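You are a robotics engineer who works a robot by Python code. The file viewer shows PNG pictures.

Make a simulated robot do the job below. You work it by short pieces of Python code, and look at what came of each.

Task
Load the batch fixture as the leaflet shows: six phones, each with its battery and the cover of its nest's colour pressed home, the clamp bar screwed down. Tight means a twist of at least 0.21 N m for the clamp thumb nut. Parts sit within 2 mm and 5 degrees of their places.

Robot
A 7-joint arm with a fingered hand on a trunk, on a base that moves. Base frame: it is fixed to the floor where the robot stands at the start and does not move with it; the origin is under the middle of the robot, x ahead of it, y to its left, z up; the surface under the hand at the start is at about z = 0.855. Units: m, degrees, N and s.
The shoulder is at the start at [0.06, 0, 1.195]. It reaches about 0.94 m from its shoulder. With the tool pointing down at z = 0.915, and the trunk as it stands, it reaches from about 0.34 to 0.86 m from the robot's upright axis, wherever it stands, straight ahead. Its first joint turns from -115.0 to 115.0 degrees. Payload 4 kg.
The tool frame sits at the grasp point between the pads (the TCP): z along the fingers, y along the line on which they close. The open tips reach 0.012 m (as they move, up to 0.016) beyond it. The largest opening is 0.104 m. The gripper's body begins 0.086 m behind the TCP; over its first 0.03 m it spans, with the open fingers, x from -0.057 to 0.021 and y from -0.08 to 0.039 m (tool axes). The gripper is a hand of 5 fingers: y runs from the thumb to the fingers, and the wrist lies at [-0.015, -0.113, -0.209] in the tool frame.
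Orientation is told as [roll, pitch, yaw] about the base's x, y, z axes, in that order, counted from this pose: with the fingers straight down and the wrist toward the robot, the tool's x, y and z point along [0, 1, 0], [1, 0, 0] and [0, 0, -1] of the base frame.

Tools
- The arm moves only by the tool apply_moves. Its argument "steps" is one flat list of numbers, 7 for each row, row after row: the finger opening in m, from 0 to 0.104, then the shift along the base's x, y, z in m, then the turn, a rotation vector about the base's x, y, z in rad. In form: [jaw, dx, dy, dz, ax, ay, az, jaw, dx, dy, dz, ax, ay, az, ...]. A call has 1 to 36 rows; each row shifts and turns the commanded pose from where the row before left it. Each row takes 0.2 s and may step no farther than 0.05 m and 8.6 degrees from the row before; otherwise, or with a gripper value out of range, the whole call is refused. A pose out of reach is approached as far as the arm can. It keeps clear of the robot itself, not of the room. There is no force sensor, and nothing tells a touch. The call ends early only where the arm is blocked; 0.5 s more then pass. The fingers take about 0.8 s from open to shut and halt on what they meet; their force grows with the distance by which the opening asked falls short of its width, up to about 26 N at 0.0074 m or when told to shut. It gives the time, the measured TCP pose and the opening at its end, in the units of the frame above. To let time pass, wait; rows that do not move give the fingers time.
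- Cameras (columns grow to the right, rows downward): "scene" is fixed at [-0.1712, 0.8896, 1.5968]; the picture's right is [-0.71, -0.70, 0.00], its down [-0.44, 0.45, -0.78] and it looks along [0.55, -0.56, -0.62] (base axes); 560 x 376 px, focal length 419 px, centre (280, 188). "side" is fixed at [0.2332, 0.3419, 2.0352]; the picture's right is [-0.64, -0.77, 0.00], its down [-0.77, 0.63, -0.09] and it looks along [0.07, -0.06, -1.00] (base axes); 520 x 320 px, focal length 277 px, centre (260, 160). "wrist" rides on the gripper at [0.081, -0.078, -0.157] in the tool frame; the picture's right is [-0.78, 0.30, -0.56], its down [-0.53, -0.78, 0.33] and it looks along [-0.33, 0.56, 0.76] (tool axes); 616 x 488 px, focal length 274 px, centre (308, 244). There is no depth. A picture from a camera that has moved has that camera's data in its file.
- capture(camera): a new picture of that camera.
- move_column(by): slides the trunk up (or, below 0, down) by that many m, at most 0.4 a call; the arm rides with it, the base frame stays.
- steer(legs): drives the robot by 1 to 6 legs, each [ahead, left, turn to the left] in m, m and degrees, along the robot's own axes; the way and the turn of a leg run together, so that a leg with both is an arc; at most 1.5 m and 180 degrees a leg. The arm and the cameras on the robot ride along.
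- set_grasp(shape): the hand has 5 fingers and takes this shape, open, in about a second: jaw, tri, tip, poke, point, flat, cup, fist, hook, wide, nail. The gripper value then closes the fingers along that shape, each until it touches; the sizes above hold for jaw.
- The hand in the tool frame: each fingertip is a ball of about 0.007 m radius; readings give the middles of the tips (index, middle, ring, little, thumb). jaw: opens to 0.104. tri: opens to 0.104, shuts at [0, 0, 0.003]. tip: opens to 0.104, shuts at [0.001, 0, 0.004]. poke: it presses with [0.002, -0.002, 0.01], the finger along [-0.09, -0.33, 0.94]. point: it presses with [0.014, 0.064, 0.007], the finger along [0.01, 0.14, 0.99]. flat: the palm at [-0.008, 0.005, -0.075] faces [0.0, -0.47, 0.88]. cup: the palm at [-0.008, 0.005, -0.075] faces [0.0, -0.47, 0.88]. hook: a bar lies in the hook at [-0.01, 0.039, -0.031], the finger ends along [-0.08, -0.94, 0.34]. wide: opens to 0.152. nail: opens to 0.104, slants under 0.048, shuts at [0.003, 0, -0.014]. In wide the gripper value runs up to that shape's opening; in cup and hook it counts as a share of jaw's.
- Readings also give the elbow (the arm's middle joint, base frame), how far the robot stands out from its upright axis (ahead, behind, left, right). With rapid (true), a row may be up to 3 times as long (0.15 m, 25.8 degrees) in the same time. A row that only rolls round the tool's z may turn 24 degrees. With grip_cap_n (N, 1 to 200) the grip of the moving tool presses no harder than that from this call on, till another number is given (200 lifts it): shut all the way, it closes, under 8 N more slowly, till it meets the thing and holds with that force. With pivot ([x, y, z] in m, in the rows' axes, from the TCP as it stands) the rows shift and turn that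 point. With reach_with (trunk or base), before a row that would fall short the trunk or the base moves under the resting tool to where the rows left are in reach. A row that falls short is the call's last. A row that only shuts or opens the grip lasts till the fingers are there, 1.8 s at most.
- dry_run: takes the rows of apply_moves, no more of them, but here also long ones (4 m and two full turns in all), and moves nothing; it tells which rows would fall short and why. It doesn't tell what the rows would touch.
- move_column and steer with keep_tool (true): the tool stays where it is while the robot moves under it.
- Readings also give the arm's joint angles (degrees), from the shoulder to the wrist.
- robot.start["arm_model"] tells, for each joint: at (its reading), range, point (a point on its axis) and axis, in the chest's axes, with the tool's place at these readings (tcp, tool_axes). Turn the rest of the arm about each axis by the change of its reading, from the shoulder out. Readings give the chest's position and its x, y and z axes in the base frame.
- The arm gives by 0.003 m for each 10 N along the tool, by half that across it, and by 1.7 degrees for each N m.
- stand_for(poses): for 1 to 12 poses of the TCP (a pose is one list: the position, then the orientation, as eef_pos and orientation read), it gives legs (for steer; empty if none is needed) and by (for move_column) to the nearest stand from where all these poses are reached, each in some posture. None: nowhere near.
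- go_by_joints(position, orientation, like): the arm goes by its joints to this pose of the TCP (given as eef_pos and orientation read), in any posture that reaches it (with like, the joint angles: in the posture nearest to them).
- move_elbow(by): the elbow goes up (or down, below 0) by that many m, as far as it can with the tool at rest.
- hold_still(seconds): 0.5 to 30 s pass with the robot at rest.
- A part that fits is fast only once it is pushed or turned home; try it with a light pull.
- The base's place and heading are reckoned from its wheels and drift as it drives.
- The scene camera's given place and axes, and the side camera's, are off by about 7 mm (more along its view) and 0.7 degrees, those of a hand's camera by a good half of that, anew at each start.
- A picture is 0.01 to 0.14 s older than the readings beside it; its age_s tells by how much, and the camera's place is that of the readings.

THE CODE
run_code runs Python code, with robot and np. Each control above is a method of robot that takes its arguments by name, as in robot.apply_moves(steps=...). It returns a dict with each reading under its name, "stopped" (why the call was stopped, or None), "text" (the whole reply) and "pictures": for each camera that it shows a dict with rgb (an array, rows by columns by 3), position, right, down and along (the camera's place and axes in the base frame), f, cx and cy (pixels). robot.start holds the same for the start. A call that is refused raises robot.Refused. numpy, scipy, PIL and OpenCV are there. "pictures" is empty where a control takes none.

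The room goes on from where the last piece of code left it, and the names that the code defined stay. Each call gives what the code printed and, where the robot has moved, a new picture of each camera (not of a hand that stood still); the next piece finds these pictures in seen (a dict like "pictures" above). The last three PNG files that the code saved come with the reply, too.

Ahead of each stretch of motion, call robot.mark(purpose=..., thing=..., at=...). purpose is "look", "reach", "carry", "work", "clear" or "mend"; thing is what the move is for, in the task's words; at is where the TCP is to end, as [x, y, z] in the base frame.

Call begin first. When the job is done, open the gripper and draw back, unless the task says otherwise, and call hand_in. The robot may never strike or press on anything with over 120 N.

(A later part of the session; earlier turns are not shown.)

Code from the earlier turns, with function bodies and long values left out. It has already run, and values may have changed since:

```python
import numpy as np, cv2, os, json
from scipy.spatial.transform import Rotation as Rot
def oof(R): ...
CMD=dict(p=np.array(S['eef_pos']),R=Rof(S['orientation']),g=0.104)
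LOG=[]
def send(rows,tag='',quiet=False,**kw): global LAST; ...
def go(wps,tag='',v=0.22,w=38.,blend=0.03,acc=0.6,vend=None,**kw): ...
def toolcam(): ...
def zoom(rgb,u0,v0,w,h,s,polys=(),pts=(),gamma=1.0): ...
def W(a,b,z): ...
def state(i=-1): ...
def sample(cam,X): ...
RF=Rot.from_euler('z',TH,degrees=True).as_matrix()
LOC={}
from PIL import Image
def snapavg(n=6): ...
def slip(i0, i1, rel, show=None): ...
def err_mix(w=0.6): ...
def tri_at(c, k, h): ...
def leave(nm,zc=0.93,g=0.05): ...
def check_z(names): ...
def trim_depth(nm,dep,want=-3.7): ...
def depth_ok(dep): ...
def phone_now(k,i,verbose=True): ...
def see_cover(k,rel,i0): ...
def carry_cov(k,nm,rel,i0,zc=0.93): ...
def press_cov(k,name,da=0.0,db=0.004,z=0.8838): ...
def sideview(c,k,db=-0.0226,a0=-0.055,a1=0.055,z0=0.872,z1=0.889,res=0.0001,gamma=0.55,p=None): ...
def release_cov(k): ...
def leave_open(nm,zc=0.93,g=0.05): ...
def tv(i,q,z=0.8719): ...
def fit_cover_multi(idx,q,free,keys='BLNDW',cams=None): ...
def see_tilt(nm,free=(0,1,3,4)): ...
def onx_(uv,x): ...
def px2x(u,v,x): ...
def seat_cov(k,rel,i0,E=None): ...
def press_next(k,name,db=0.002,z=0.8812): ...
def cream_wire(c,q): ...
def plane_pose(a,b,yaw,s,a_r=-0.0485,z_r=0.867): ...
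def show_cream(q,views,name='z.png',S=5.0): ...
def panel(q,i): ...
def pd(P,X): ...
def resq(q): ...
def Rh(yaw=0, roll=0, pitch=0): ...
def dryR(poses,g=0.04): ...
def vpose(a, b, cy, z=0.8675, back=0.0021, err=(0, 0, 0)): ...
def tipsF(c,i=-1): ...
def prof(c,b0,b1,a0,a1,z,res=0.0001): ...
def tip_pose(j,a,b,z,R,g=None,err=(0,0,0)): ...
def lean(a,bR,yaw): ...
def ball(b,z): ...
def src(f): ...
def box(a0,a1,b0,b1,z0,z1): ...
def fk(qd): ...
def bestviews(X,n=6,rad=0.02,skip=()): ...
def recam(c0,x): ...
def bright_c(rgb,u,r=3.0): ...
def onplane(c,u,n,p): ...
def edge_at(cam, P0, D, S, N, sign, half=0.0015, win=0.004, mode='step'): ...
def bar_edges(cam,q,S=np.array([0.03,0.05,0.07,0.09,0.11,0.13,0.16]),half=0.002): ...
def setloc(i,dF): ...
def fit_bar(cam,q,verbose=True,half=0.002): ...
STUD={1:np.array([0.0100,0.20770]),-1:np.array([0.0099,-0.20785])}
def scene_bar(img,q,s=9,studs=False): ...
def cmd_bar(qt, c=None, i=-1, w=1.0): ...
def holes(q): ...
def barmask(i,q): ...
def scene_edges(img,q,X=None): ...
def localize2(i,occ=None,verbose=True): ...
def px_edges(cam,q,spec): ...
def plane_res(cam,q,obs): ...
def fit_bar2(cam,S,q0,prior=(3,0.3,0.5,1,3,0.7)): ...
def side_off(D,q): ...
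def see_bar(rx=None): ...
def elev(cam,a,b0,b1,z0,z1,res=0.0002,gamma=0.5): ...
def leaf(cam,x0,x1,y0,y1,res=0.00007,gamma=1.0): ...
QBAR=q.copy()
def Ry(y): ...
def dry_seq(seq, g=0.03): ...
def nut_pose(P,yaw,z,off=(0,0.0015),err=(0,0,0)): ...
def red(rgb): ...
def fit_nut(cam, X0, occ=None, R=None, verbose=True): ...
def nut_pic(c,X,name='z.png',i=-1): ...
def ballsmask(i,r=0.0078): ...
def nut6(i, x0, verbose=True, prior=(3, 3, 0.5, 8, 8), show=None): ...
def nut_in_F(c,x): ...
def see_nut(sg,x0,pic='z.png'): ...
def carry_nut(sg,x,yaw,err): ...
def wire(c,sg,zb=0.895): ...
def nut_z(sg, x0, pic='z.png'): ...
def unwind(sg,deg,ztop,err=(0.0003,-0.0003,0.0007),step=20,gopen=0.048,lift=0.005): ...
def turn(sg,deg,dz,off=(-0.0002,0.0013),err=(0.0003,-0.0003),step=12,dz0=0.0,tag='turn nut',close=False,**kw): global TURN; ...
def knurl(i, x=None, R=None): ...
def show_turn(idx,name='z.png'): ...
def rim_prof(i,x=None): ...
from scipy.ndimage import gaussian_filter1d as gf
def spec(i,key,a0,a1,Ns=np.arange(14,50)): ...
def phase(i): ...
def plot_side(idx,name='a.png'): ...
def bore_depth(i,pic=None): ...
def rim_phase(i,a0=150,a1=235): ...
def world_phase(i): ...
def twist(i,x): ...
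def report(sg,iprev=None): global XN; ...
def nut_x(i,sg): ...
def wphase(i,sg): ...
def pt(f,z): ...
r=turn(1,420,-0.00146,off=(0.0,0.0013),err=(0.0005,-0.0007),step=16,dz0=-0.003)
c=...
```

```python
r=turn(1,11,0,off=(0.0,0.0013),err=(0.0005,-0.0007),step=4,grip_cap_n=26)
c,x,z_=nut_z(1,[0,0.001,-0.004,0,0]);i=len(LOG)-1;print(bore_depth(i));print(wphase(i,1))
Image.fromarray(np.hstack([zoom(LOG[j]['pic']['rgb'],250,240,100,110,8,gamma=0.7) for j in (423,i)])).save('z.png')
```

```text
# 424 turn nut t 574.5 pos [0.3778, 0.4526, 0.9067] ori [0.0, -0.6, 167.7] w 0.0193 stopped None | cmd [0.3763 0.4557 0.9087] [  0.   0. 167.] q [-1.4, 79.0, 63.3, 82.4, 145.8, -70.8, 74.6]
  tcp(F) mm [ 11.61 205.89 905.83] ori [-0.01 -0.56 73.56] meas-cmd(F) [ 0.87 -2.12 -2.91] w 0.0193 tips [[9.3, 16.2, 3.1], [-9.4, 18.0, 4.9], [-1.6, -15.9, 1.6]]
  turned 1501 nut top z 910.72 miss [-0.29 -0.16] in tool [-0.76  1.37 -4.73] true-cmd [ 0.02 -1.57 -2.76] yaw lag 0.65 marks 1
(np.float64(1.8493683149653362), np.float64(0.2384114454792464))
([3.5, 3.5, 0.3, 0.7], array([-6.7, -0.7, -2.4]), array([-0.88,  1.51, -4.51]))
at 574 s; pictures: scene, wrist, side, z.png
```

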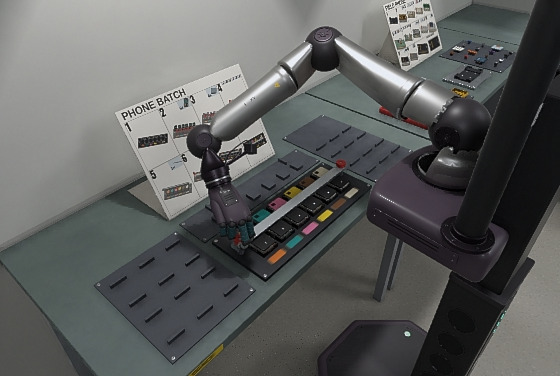

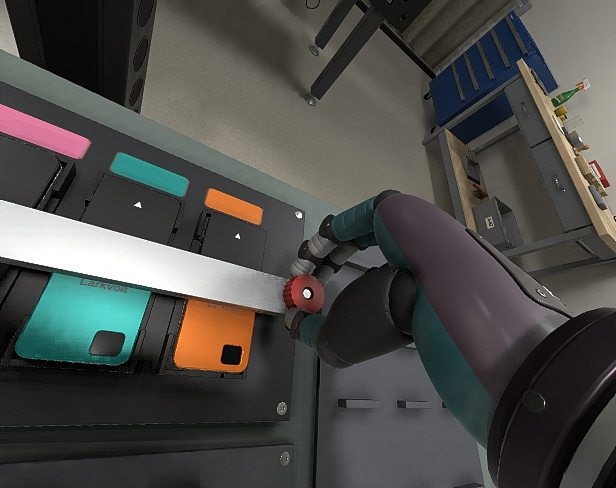

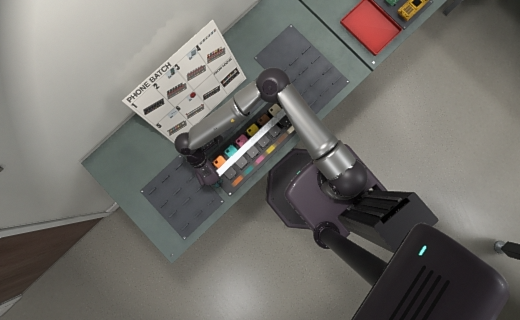

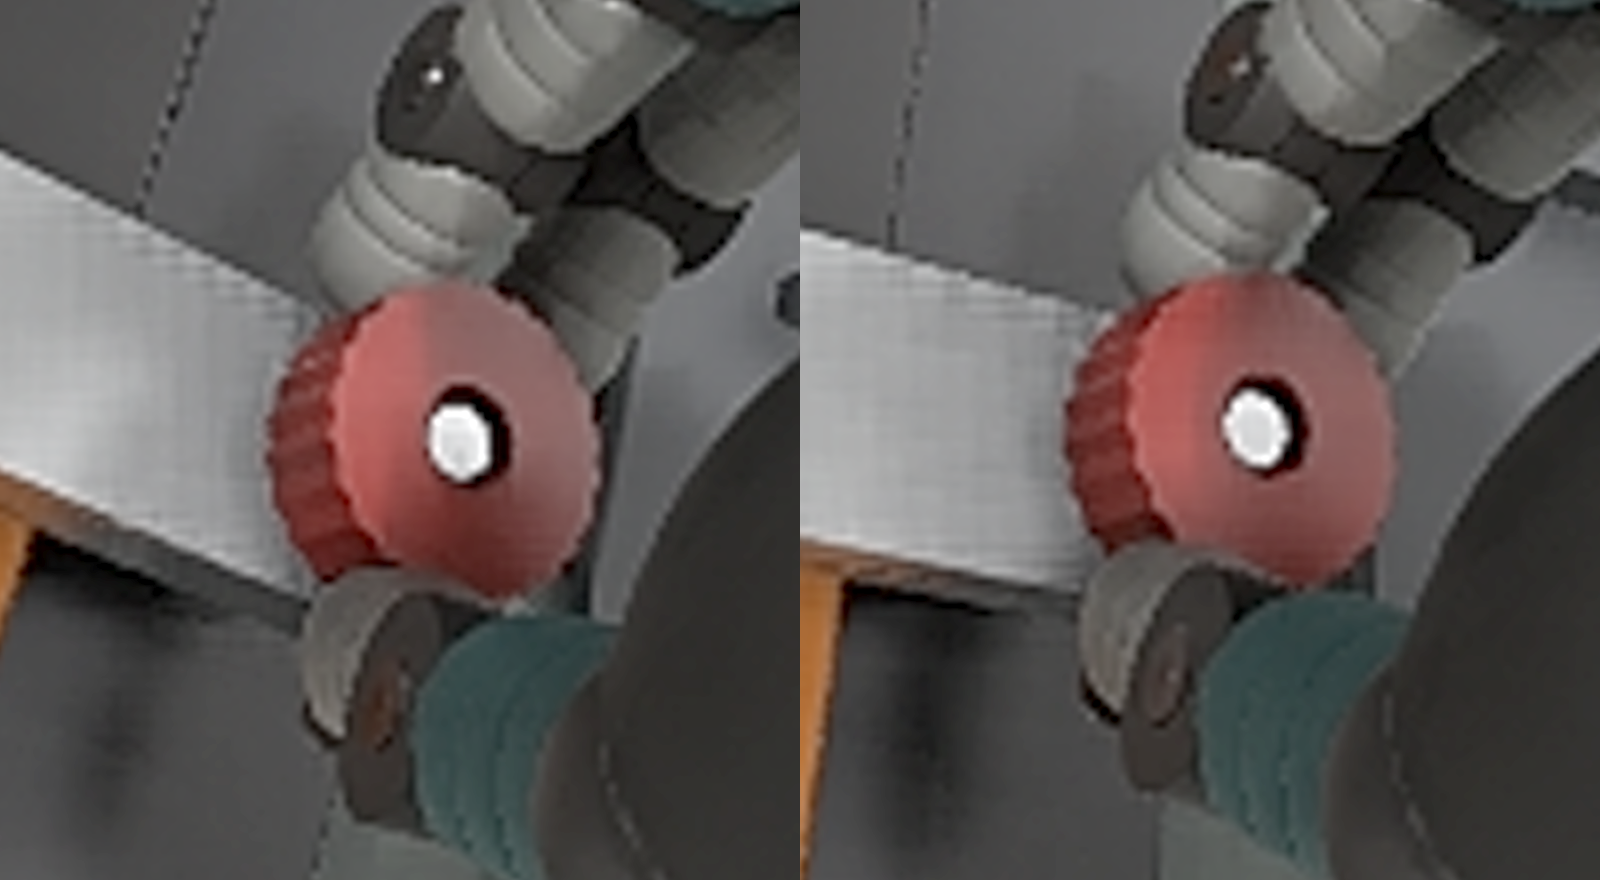

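```python
r=turn(1,13,0,off=(0.0,0.0013),err=(0.0005,-0.0007),step=4.5,grip_cap_n=26)
c,x,z_=nut_z(1,[0,0.001,-0.004,0,0]);i=len(LOG)-1;print(bore_depth(i));print(wphase(i,1))
Image.fromarray(np.hstack([zoom(LOG[j]['pic']['rgb'],250,240,100,110,8,gamma=0.7) for j in (425,i)])).save('z.png')
```

```text
# 426 turn nut t 575.8 pos [0.3771, 0.4521, 0.9066] ori [0.1, -0.6, 154.8] w 0.0192 stopped None | cmd [0.3762 0.4554 0.9087] [  0.   0. 154.] q [3.4, 79.9, 65.4, 87.1, 143.7, -63.0, 85.7]
  tcp(F) mm [ 11.3  205.01 905.55] ori [ 0.1  -0.5  60.76] meas-cmd(F) [ 0.68 -2.74 -3.19] w 0.0192 tips [[8.3, 15.8, 3.2], [-9.5, 18.1, 3.7], [0.2, -16.9, 2.0]]
  turned 1514 nut top z 910.24 miss [0.21 0.06] in tool [-1.42  1.   -4.55] true-cmd [-0.28 -1.7  -3.06] yaw lag 0.86 marks 6
(np.float64(1.7044004888397082), np.float64(0.1434596170081877))
([1.6, 2.4, 11.8, 0.7], array([-4.8, -2.4,  4.8]), array([-1.28,  0.93, -4.81]))
at 576 s; pictures: scene, wrist, side, z.png
```

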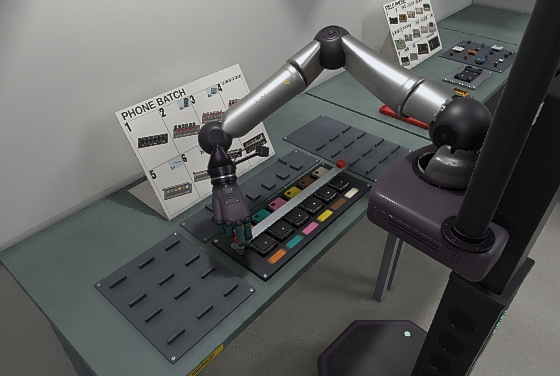

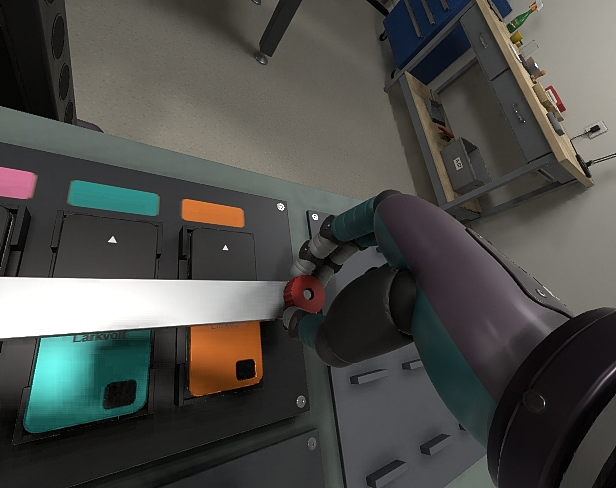

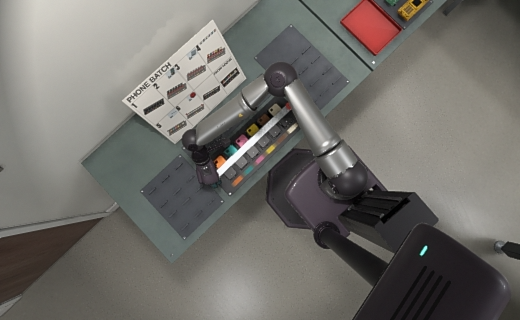

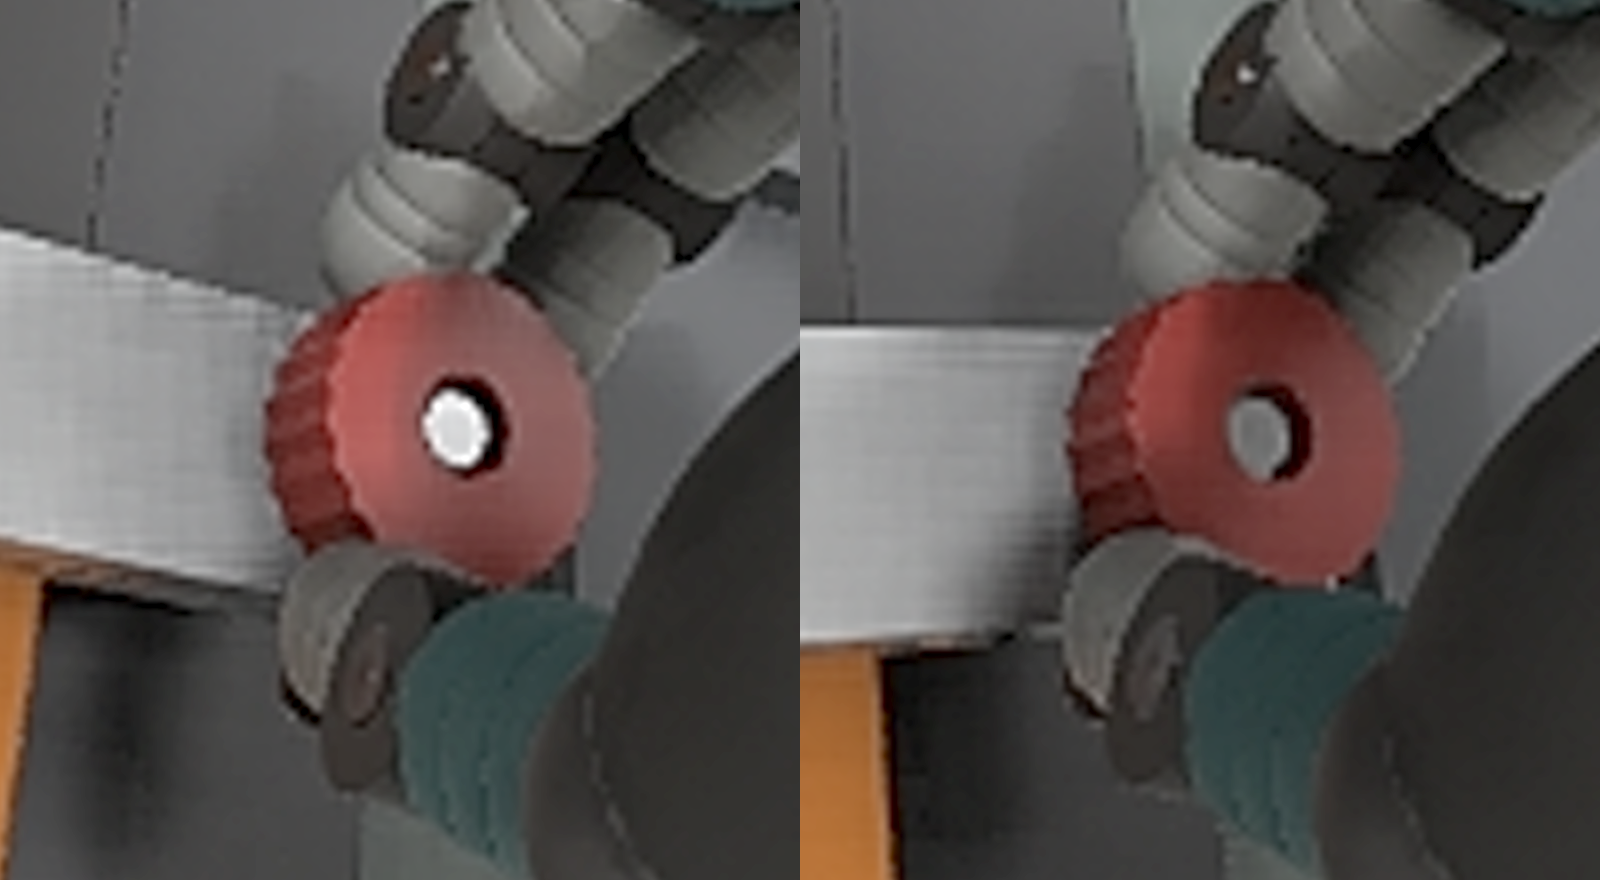

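```python
r=turn(1,20,-0.0001,off=(0.0,0.0013),err=(0.0005,-0.0007),step=5,grip_cap_n=26)
c,x,z_=nut_z(1,[0,0.001,-0.004,0,0]);i=len(LOG)-1;print(bore_depth(i));print(wphase(i,1))
Image.fromarray(np.hstack([zoom(LOG[j]['pic']['rgb'],250,240,100,110,8,gamma=0.7) for j in (427,i)])).save('z.png')
```

```text
# 428 turn nut t 577.4 pos [0.3746, 0.4531, 0.9061] ori [0.3, -0.4, 134.8] w 0.0192 stopped None | cmd [0.376  0.455  0.9086] [  0.   0. 134.] q [8.2, 76.4, 63.0, 95.3, 144.9, -47.1, 100.6]
  tcp(F) mm [  9.46 205.04 905.92] ori [ 0.25 -0.38 40.71] meas-cmd(F) [-0.87 -2.36 -2.72] w 0.0192 tips [[8.3, 15.8, 3.2], [-8.2, 17.3, 3.0], [-0.2, -15.9, 1.6]]
  turned 1534 nut top z 910.49 miss [ 0.23 -0.02] in tool [-2.04  1.56 -4.77] true-cmd [-0.67 -2.23 -2.92] yaw lag 0.87 marks 5
(np.float64(1.803054192052271), np.float64(0.11277515512629513))
([13.6, 1.9, 11.2, 0.5], array([-8.1, -6.6,  6. ]), array([-2.05,  1.62, -4.78]))
at 577 s; pictures: scene, wrist, side, z.png
```

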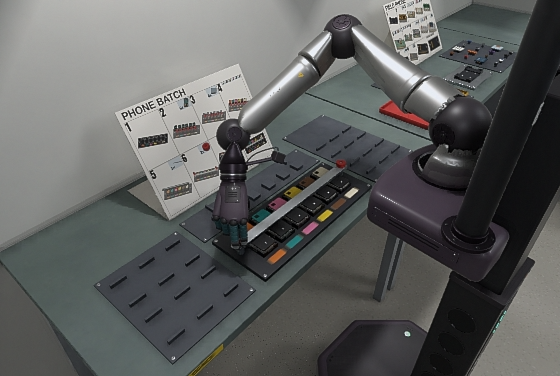

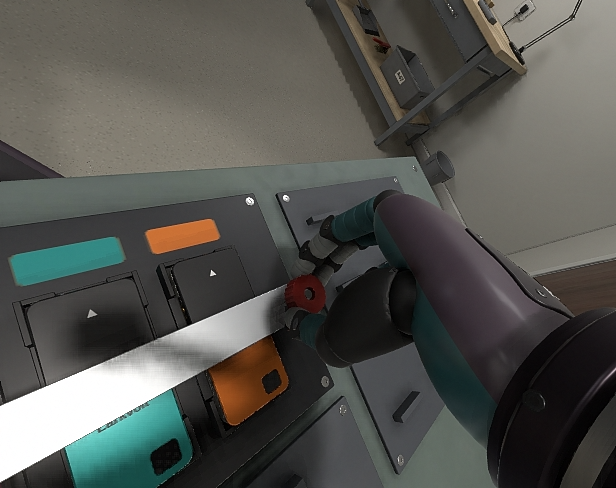

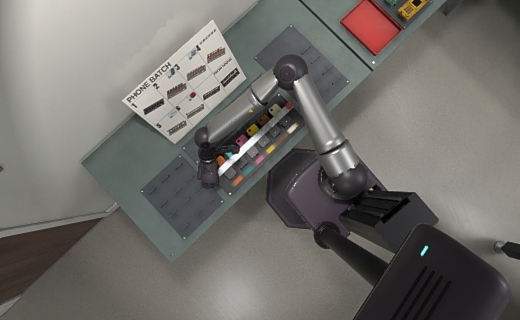

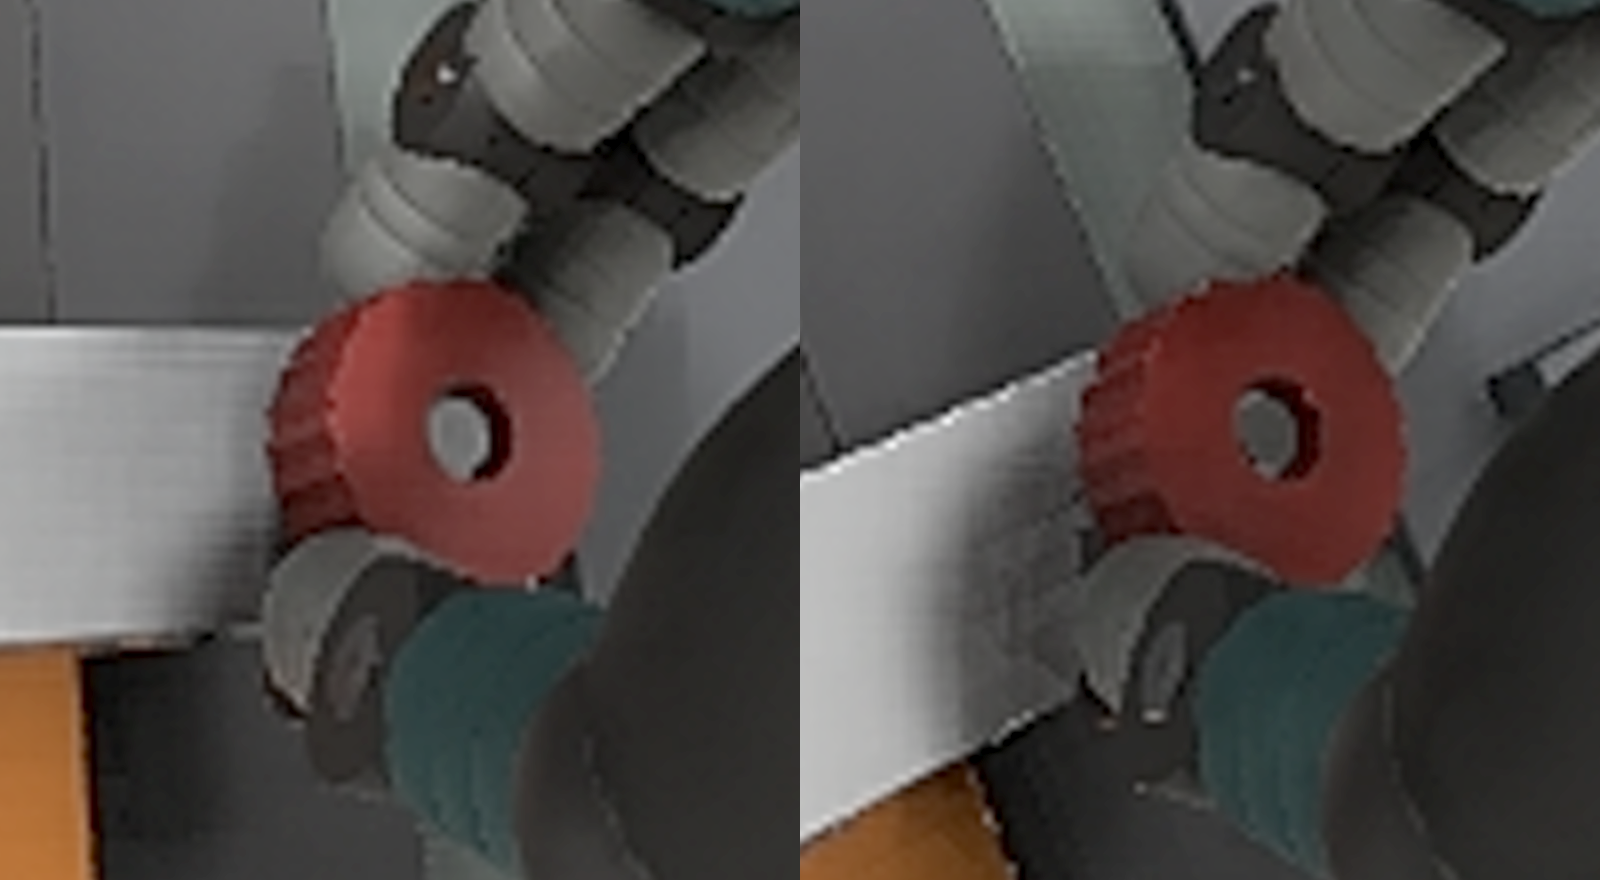

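```python
i=snapavg(24);localize2(i,barmask(i,QBAR),verbose=False);print(i,wphase(i,1))
def polar(i,sg,r0=0.002,r1=0.016,z=0):
    x=nut_x(i,sg);tc=dict(toolcam());tc['rgb']=LOG[i]['pic']['rgb'];y=oof(LOC[i]['R'])[2]
    an=np.arange(-180,180,0.25);A=np.radians(an);U=np.stack([np.cos(A),np.sin(A),0*A],1);rs=np.arange(r0,r1,0.0001)
    return an,rs,sample(tc,x[:3]+[0,0,z]+U[None]*rs[:,None,None])[0].astype(float),y,x
ims=[]
for j in (420,423,425,427,429,i):
    an,rs,S_,y,x=polar(j,1)
    v=S_[...,0];m=(rs>0.0034)&(rs<0.0054);pr=v[m].mean(0);pr=pr-gf(pr,60,mode='wrap')
    w=np.hanning(len(an))[np.argsort(np.argsort((an+48)%360))]
    hs={h:(pr*w*np.exp(-1j*h*np.radians(an))).sum()/w.sum() for h in (6,8,10,12,14,16,18,20,24)}
    print(j,'yaw %.1f'%y,{h:(round(abs(F),1),round((-np.degrees(np.angle(F))/h-y)%(360/h),1)) for h,F in hs.items()})
    ims.append(np.roll(S_,-int(round(y*4)),axis=1))
Image.fromarray((255*(np.vstack(ims).clip(0,255)/255)**0.6).astype(np.uint8)).save('z.png')
```

```text
430 ([13.7, 2.0, 11.2, 0.5], array([-8.1, -6.6,  6. ]), array([-2.05,  1.62, -4.8 ]))
420 yaw -121.8 {6: (np.float64(1.2), np.float64(31.6)), 8: (np.float64(1.3), np.float64(29.2)), 10: (np.float64(0.4), np.float64(19.2)), 12: (np.float64(0.4), np.float64(28.3)), 14: (np.float64(0.6), np.float64(0.6)), 16: (np.float64(0.5), np.float64(11.1)), 18: (np.float64(0.0), np.float64(12.7)), 20: (np.float64(0.2), np.float64(17.3)), 24: (np.float64(0.1), np.float64(9.8))}
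423 yaw 178.5 {6: (np.float64(0.7), np.float64(36.0)), 8: (np.float64(0.7), np.float64(1.6)), 10: (np.float64(0.6), np.float64(27.4)), 12: (np.float64(0.5), np.float64(18.8)), 14: (np.float64(0.2), np.float64(9.2)), 16: (np.float64(0.6), np.float64(17.0)), 18: (np.float64(0.6), np.float64(12.7)), 20: (np.float64(0.1), np.float64(7.8)), 24: (np.float64(0.1), np.float64(12.2))}
425 yaw 167.7 {6: (np.float64(1.1), np.float64(11.0)), 8: (np.float64(0.4), np.float64(13.0)), 10: (np.float64(0.4), np.float64(13.0)), 12: (np.float64(0.4), np.float64(15.6)), 14: (np.float64(0.2), np.float64(7.8)), 16: (np.float64(0.1), np.float64(4.4)), 18: (np.float64(0.0), np.float64(18.5)), 20: (np.float64(0.3), np.float64(1.2)), 24: (np.float64(0.4), np.float64(8.0))}
427 yaw 154.9 {6: (np.float64(0.1), np.float64(8.1)), 8: (np.float64(0.4), np.float64(1.7)), 10: (np.float64(0.4), np.float64(32.6)), 12: (np.float64(0.6), np.float64(13.3)), 14: (np.float64(0.2), np.float64(9.1)), 16: (np.float64(0.0), np.float64(13.3)), 18: (np.float64(0.5), np.float64(14.2)), 20: (np.float64(0.3), np.float64(9.4)), 24: (np.float64(0.0), np.float64(1.1))}
429 yaw 134.9 {6: (np.float64(1.0), np.float64(37.2)), 8: (np.float64(1.5), np.float64(23.7)), 10: (np.float64(1.1), np.float64(17.3)), 12: (np.float64(0.9), np.float64(8.7)), 14: (np.float64(0.3), np.float64(6.7)), 16: (np.float64(0.1), np.float64(0.4)), 18: (np.float64(0.3), np.float64(16.5)), 20: (np.float64(0.3), np.float64(10.9)), 24: (np.float64(0.3), np.float64(4.1))}
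430 yaw 134.9 {6: (np.float64(1.0), np.float64(37.4)), 8: (np.float64(1.6), np.float64(23.6)), 10: (np.float64(1.2), np.float64(17.3)), 12: (np.float64(0.9), np.float64(8.7)), 14: (np.float64(0.3), np.float64(6.0)), 16: (np.float64(0.2), np.float64(0.6)), 18: (np.float64(0.3), np.float64(16.6)), 20: (np.float64(0.3), np.float64(10.4)), 24: (np.float64(0.3), np.float64(4.0))}
at 577 s; pictures: z.png
```

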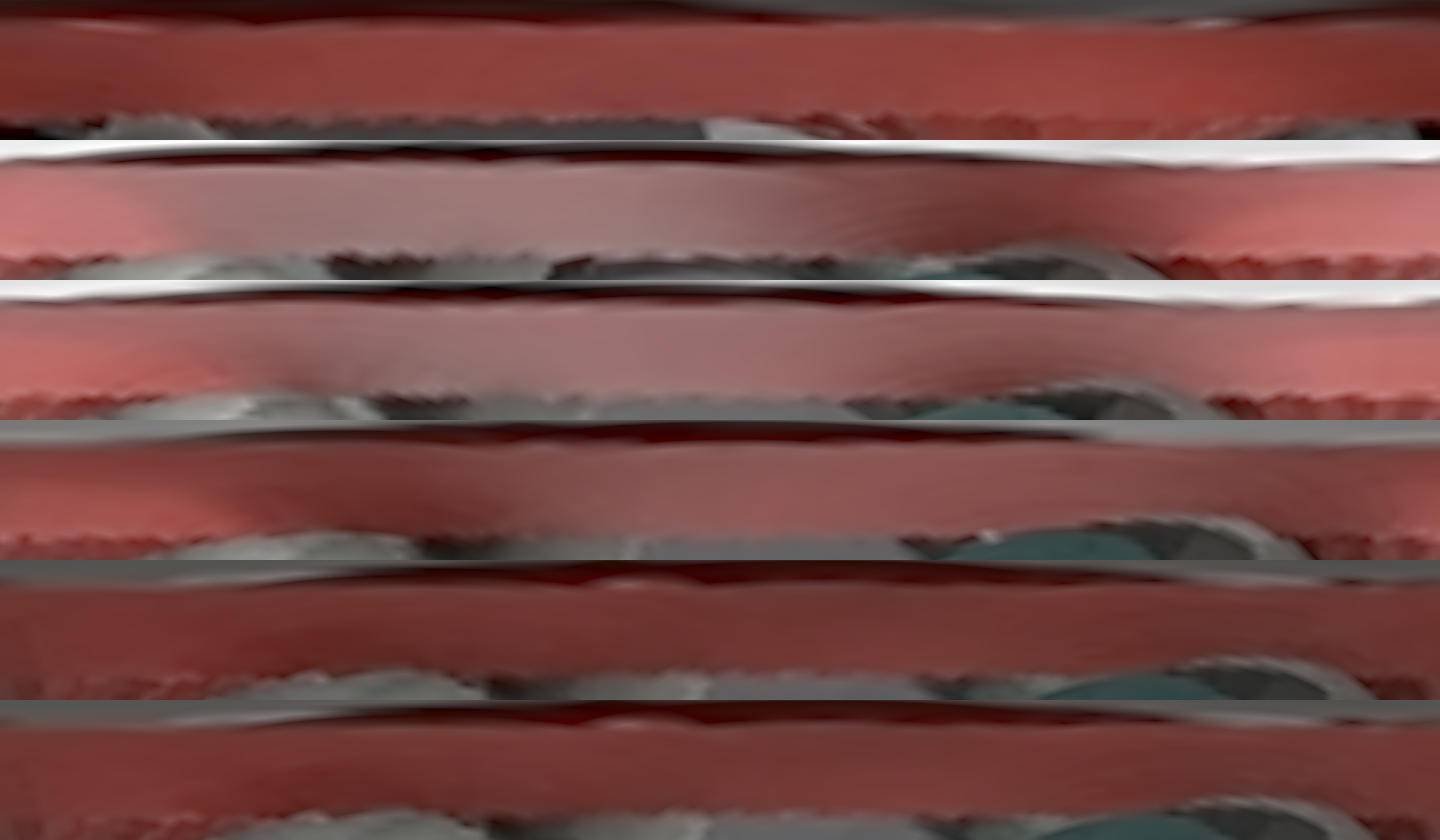

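```python
r=turn(1,7,0,off=(0.0,0.0013),err=(0.0005,-0.0007),step=4,grip_cap_n=26)
c,x,z_=nut_z(1,[0,0.001,-0.004,0,0]);i=len(LOG)-1;print(bore_depth(i));print(wphase(i,1))
Image.fromarray(np.hstack([zoom(LOG[j]['pic']['rgb'],250,240,100,110,8,gamma=0.7) for j in (430,i)])).save('z.png')
```

```text
# 431 turn nut t 578.6 pos [0.3745, 0.4531, 0.9055] ori [0.0, -0.4, 127.9] w 0.0192 stopped None | cmd [0.3758 0.4549 0.9086] [  0.   0. 127.] q [10.2, 76.4, 63.8, 98.4, 141.3, -42.0, 108.7]
  tcp(F) mm [  9.25 205.57 905.51] ori [ 0.01 -0.36 33.83] meas-cmd(F) [-0.96 -1.74 -3.13] w 0.0192 tips [[8.3, 15.8, 3.2], [-8.2, 17.3, 3.0], [-0.2, -15.9, 1.6]]
  turned 1541 nut top z 910.89 miss [-0.01  0.  ] in tool [-1.42  1.54 -4.9 ] true-cmd [-0.56 -1.65 -2.65] yaw lag 0.95 marks 5
(np.float64(1.946906954535422), np.float64(0.2151650850233435))
([4.6, 1.1, 1.4, 0.8], array([-7.2, -5.3,  4.8]), array([-1.66,  1.7 , -4.5 ]))
at 579 s; pictures: scene, wrist, side, z.png
```

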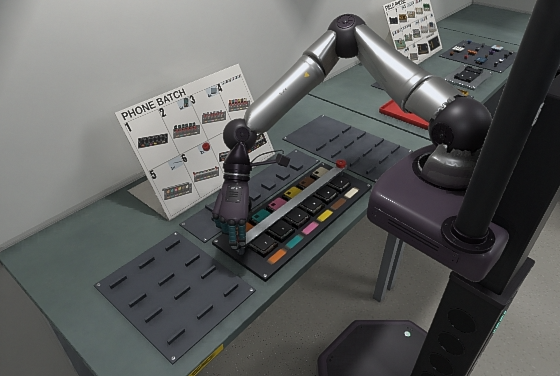

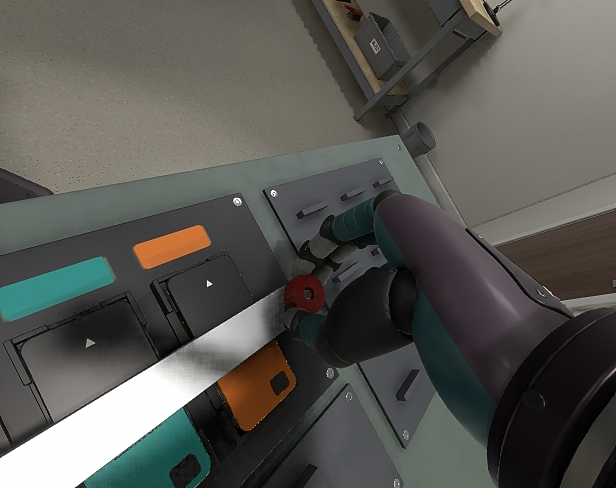

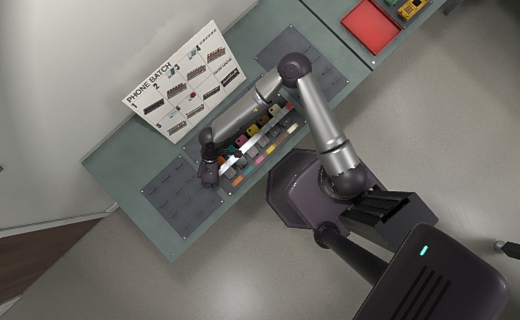

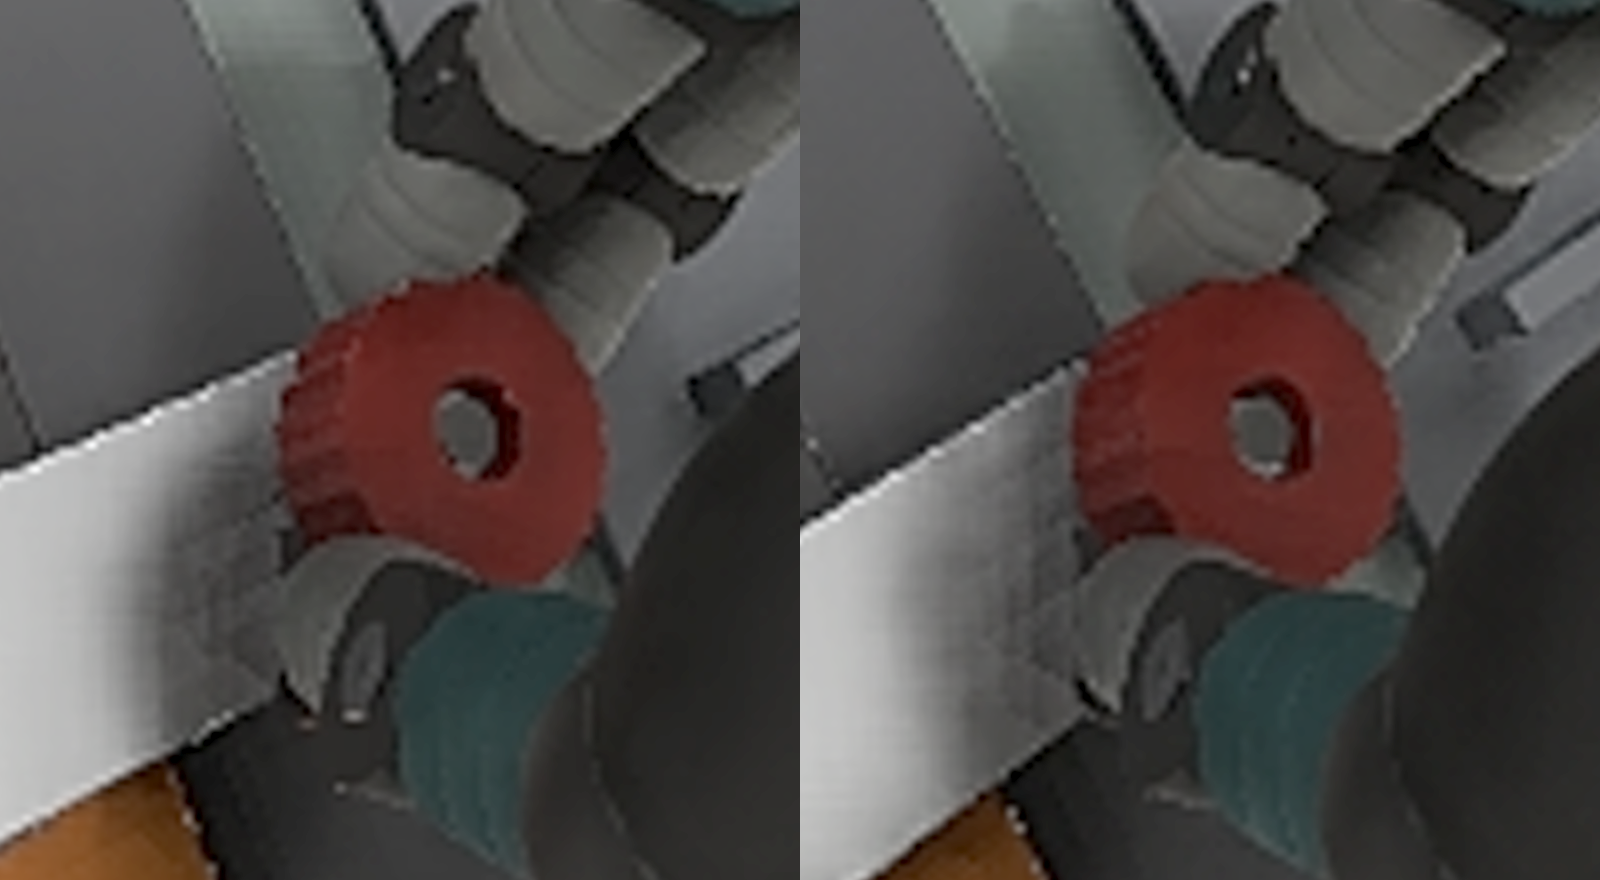

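```python
ip=i
r=turn(1,11,0,off=(-0.0003,0.0013),err=(0.0002,-0.0007),step=4,grip_cap_n=26)
c,x,z_=nut_z(1,[0,0.001,-0.004,0,0]);i=len(LOG)-1;print(bore_depth(i));print(wphase(i,1))
Image.fromarray(np.hstack([zoom(LOG[j]['pic']['rgb'],250,240,100,110,8,gamma=0.7) for j in (ip,i)])).save('z.png')
```

```text
# 433 turn nut t 580.0 pos [0.3745, 0.4535, 0.9052] ori [0.0, -0.1, 116.9] w 0.0193 stopped None | cmd [0.3757 0.4547 0.9086] [  0.   0. 116.] q [10.5, 72.4, 60.5, 102.9, 141.2, -31.7, 118.8]
  tcp(F) mm [  9.25 206.11 905.64] ori [-0.06 -0.09 22.77] meas-cmd(F) [-0.76 -0.97 -3.  ] w 0.0193 tips [[8.3, 15.8, 3.2], [-6.3, 18.1, 3.8], [-0.8, -17.2, 2.0]]
  turned 1552 nut top z 910.79 miss [ 0.1  -0.05] in tool [-0.97  1.26 -5.19] true-cmd [-0.3  -0.96 -3.05] yaw lag 0.94 marks 5
(np.float64(1.9536733131988235), np.float64(0.1464533572843399))
([14.8, 1.3, 11.9, 0.6], array([ -5.3, -10.8,   1. ]), array([-1.14,  1.46, -4.9 ]))
at 580 s; pictures: scene, wrist, side, z.png
```

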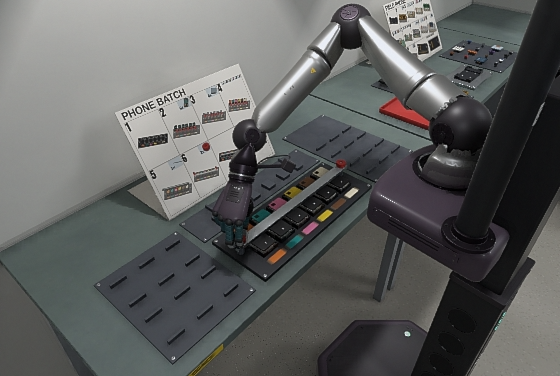

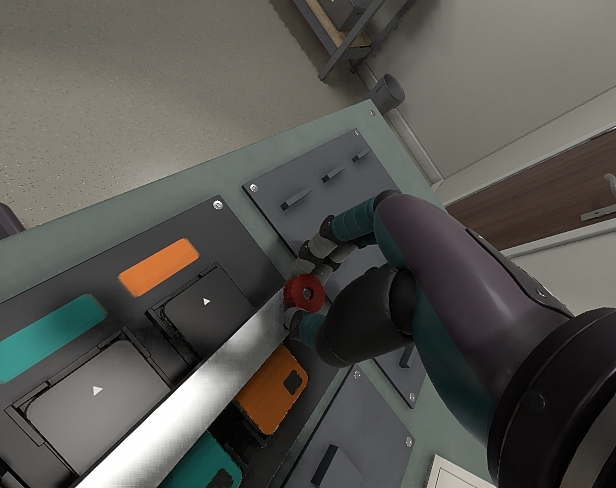

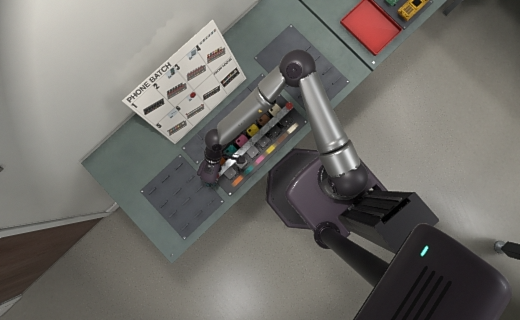

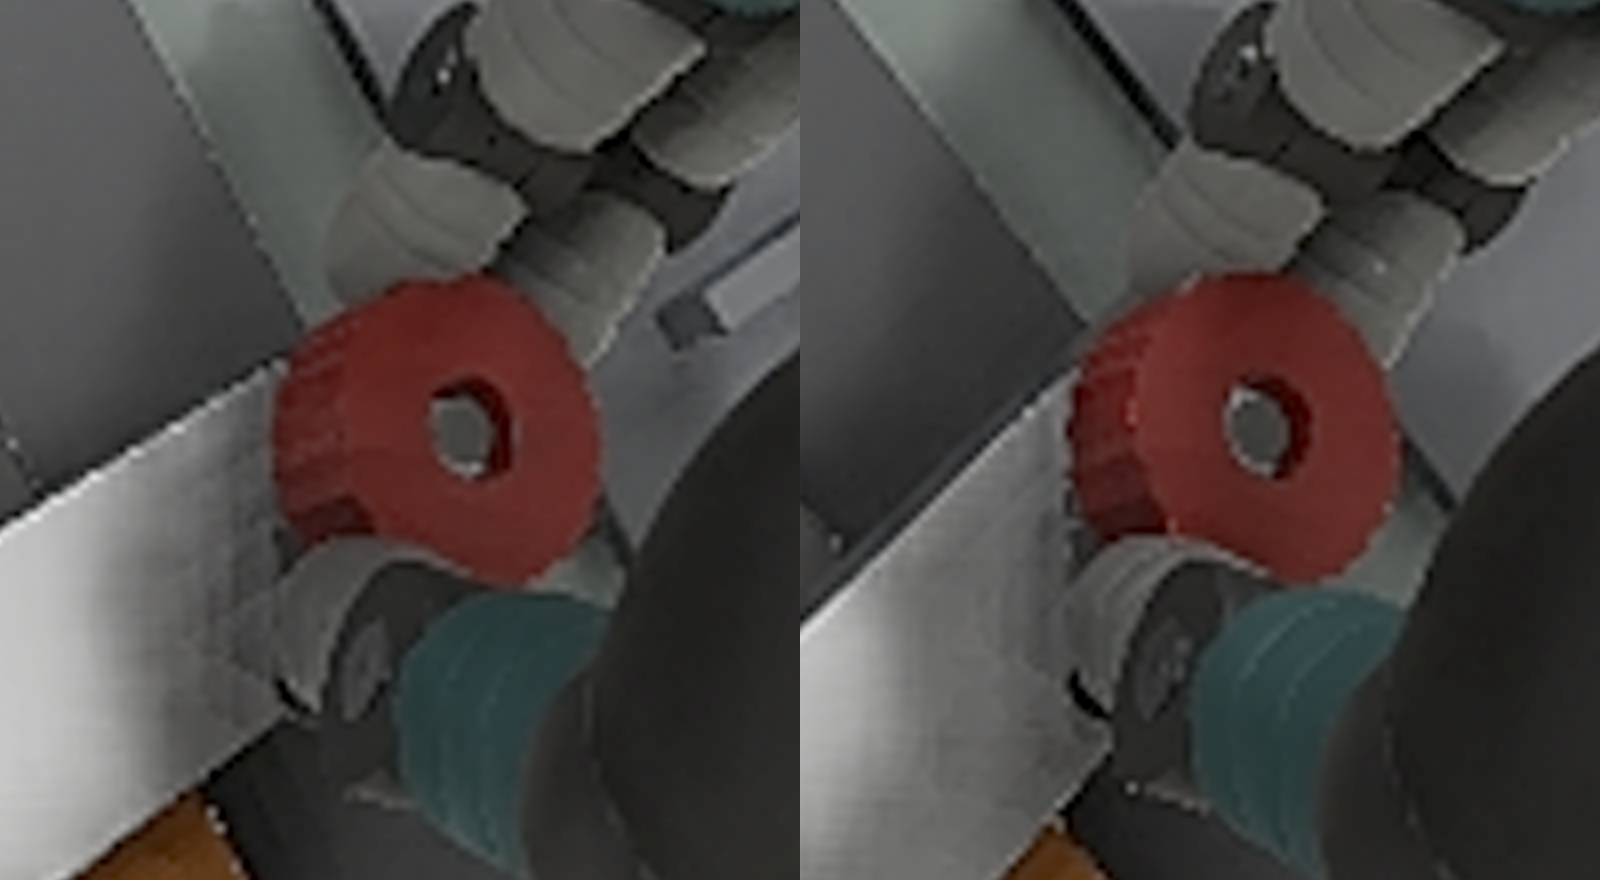

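```python
ip=i
r=turn(1,24,-0.0001,off=(-0.0003,0.0013),err=(0.0002,-0.0007),step=5,grip_cap_n=26)
c,x,z_=nut_z(1,[0,0.001,-0.004,0,0]);i=len(LOG)-1;print(bore_depth(i));print(wphase(i,1))
Image.fromarray(np.hstack([zoom(LOG[j]['pic']['rgb'],250,240,100,110,8,gamma=0.7) for j in (ip,i)])).save('z.png')
```

```text
# 435 turn nut t 582.0 pos [0.3712, 0.4583, 0.9047] ori [0.1, -0.2, 92.9] w 0.0109 stopped None | cmd [0.3751 0.4547 0.9085] [ 0.  0. 92.] q [3.3, 59.2, 47.0, 112.4, 145.3, -6.4, 142.1]
  tcp(F) mm [  5.69 211.4  904.92] ori [ 0.08 -0.22 -1.21] meas-cmd(F) [-3.76  4.29 -3.62] w 0.0109 tips [[6.7, 10.2, 1.8], [-8.2, 14.4, 2.7], [14.1, 11.2, -8.2]]
  turned 1576 nut top z 907.45 miss [-2.62  2.92] in tool [-1.57 -1.19 -2.31] true-cmd [-3.62  4.74 -3.39] yaw lag 0.96 marks 4
code316:12: RuntimeWarning: invalid value encountered in scalar divide
  d=e*np.cos(a)+f*np.sin(a);g_=sample(tc,c0+rs[:,None]*d)[0][:,1].astype(float);gr=np.clip(-np.gradient(g_),0,None)**3;r_=(gr*rs).sum()/gr.sum()
(np.float64(nan), np.float64(nan))
([6.6, 0.4, 12.3, 0.0], array([ -1.2,  -9.5, 135.5]), array([-1.75, -4.9 , -5.37]))
at 582 s; pictures: scene, wrist, side, z.png
```

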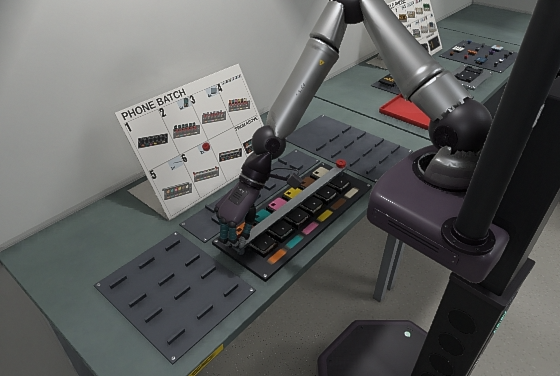

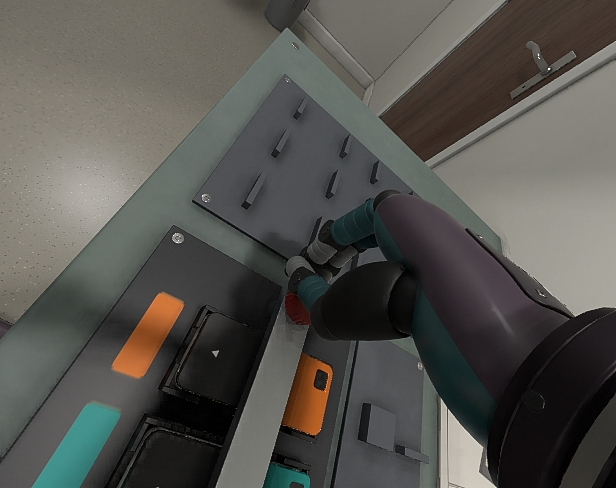

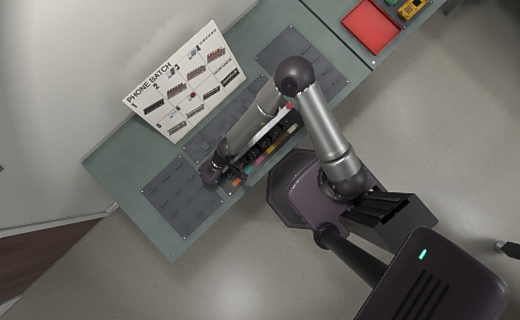

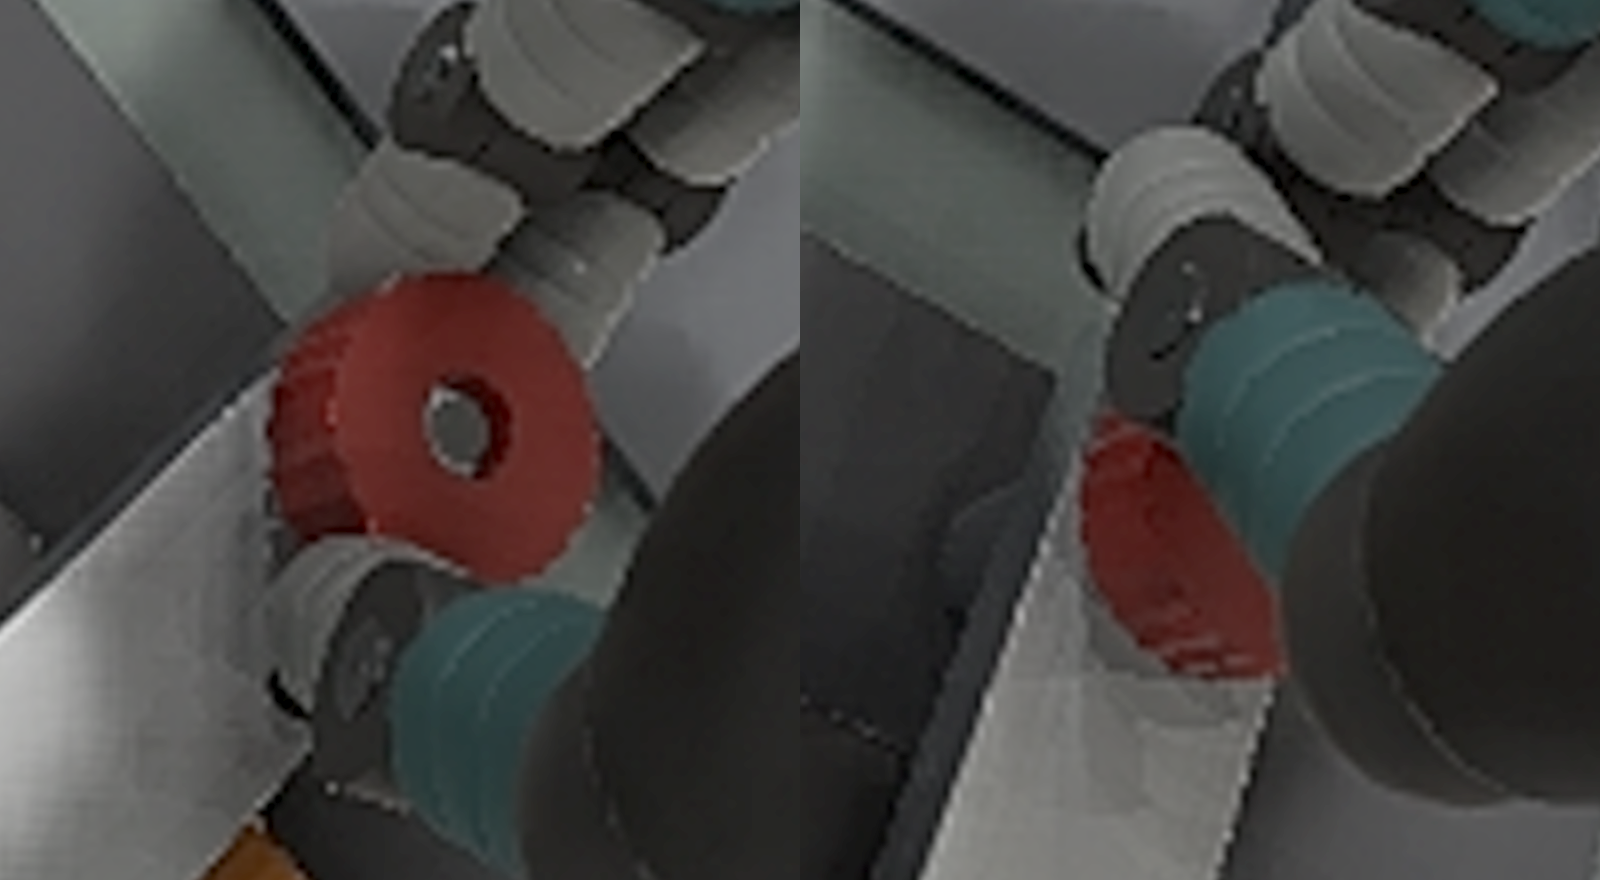

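```python
p0=CMD['p'].copy();Rc=CMD['R'].copy();yv=Rc[:,1]
t,Rn=nut_pose(STUD[1],-165,0.9075,off=(0.0007,0.0013),err=(0.0,-0.001,-0.0012))
robot.mark(purpose='mend',thing='second thumb nut, fresh grip after the thumb slid off',at=list(t))
P=[(p0+yv*0.010+[0,0,0.001],Rc,0.008),(p0+yv*0.011+[0,0,0.022],Rc,0.008)]
go(P,'off the nut',v=0.08,blend=0.006,acc=0.3);state()
P=[(np.r_[t[:2],0.931],Ry(-200),0.046),(np.r_[t[:2],0.926],Rn,0.046),(t,Rn,0.043)]
go(P,'at nut again',v=0.15,w=41,blend=0.008,acc=0.4,vend=0.12);state()
c,x,z_=nut_z(1,[0,0.001,-0.003,0,0]);i=len(LOG)-1;print(bore_depth(i));print(wphase(i,1))
Image.fromarray(zoom(c['rgb'],235,240,120,120,8,gamma=0.7)).save('z.png')
```

```text
# 437 off the nut t 583.5 pos [0.3775, 0.4645, 0.9263] ori [-0.1, 0.2, 92.3] w 0.0073 stopped None | cmd [0.3747 0.4657 0.9305] [ 0.  0. 92.] q [3.2, 56.4, 48.8, 111.9, 146.7, -8.9, 143.4]
  tcp(F) mm [ 11.64 216.22 926.46] ori [-0.12  0.17 -1.79] meas-cmd(F) [ 1.79 -1.89 -4.08] w 0.0073 tips [[9.3, 10.9, 4.1], [-7.8, 11.1, 3.9], [2.5, -12.0, 2.9]]
# 438 at nut again t 587.4 pos [0.3768, 0.457, 0.9045] ori [-0.2, -0.3, -164.9] w 0.0439 stopped None | cmd [0.3766 0.4573 0.9087] [   0.    0. -165.] q [-8.1, 84.4, 68.8, 74.8, 134.7, -89.1, 58.9]
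  tcp(F) mm [ 11.84 209.74 904.47] ori [  -0.24   -0.28 -259.01] meas-cmd(F) [ 0.7   0.1  -4.23] w 0.0439 tips [[8.9, 28.8, 4.2], [-9.3, 28.7, 3.5], [-0.7, -30.9, 2.7]]
  turned 1576 nut top z 910.24 miss [-0.12 -0.18] in tool [ 1.14  1.31 -5.74] true-cmd [-0.22 -0.74 -4.2 ] yaw lag 0.13 marks 5
(np.float64(1.802978811636013), np.float64(0.15230319554318147))
([11.0, 3.9, 8.6, 0.7], array([12.5, -7. , -3.4]), array([ 1.24,  1.23, -6.  ]))
at 587 s; pictures: scene, wrist, side, z.png
```

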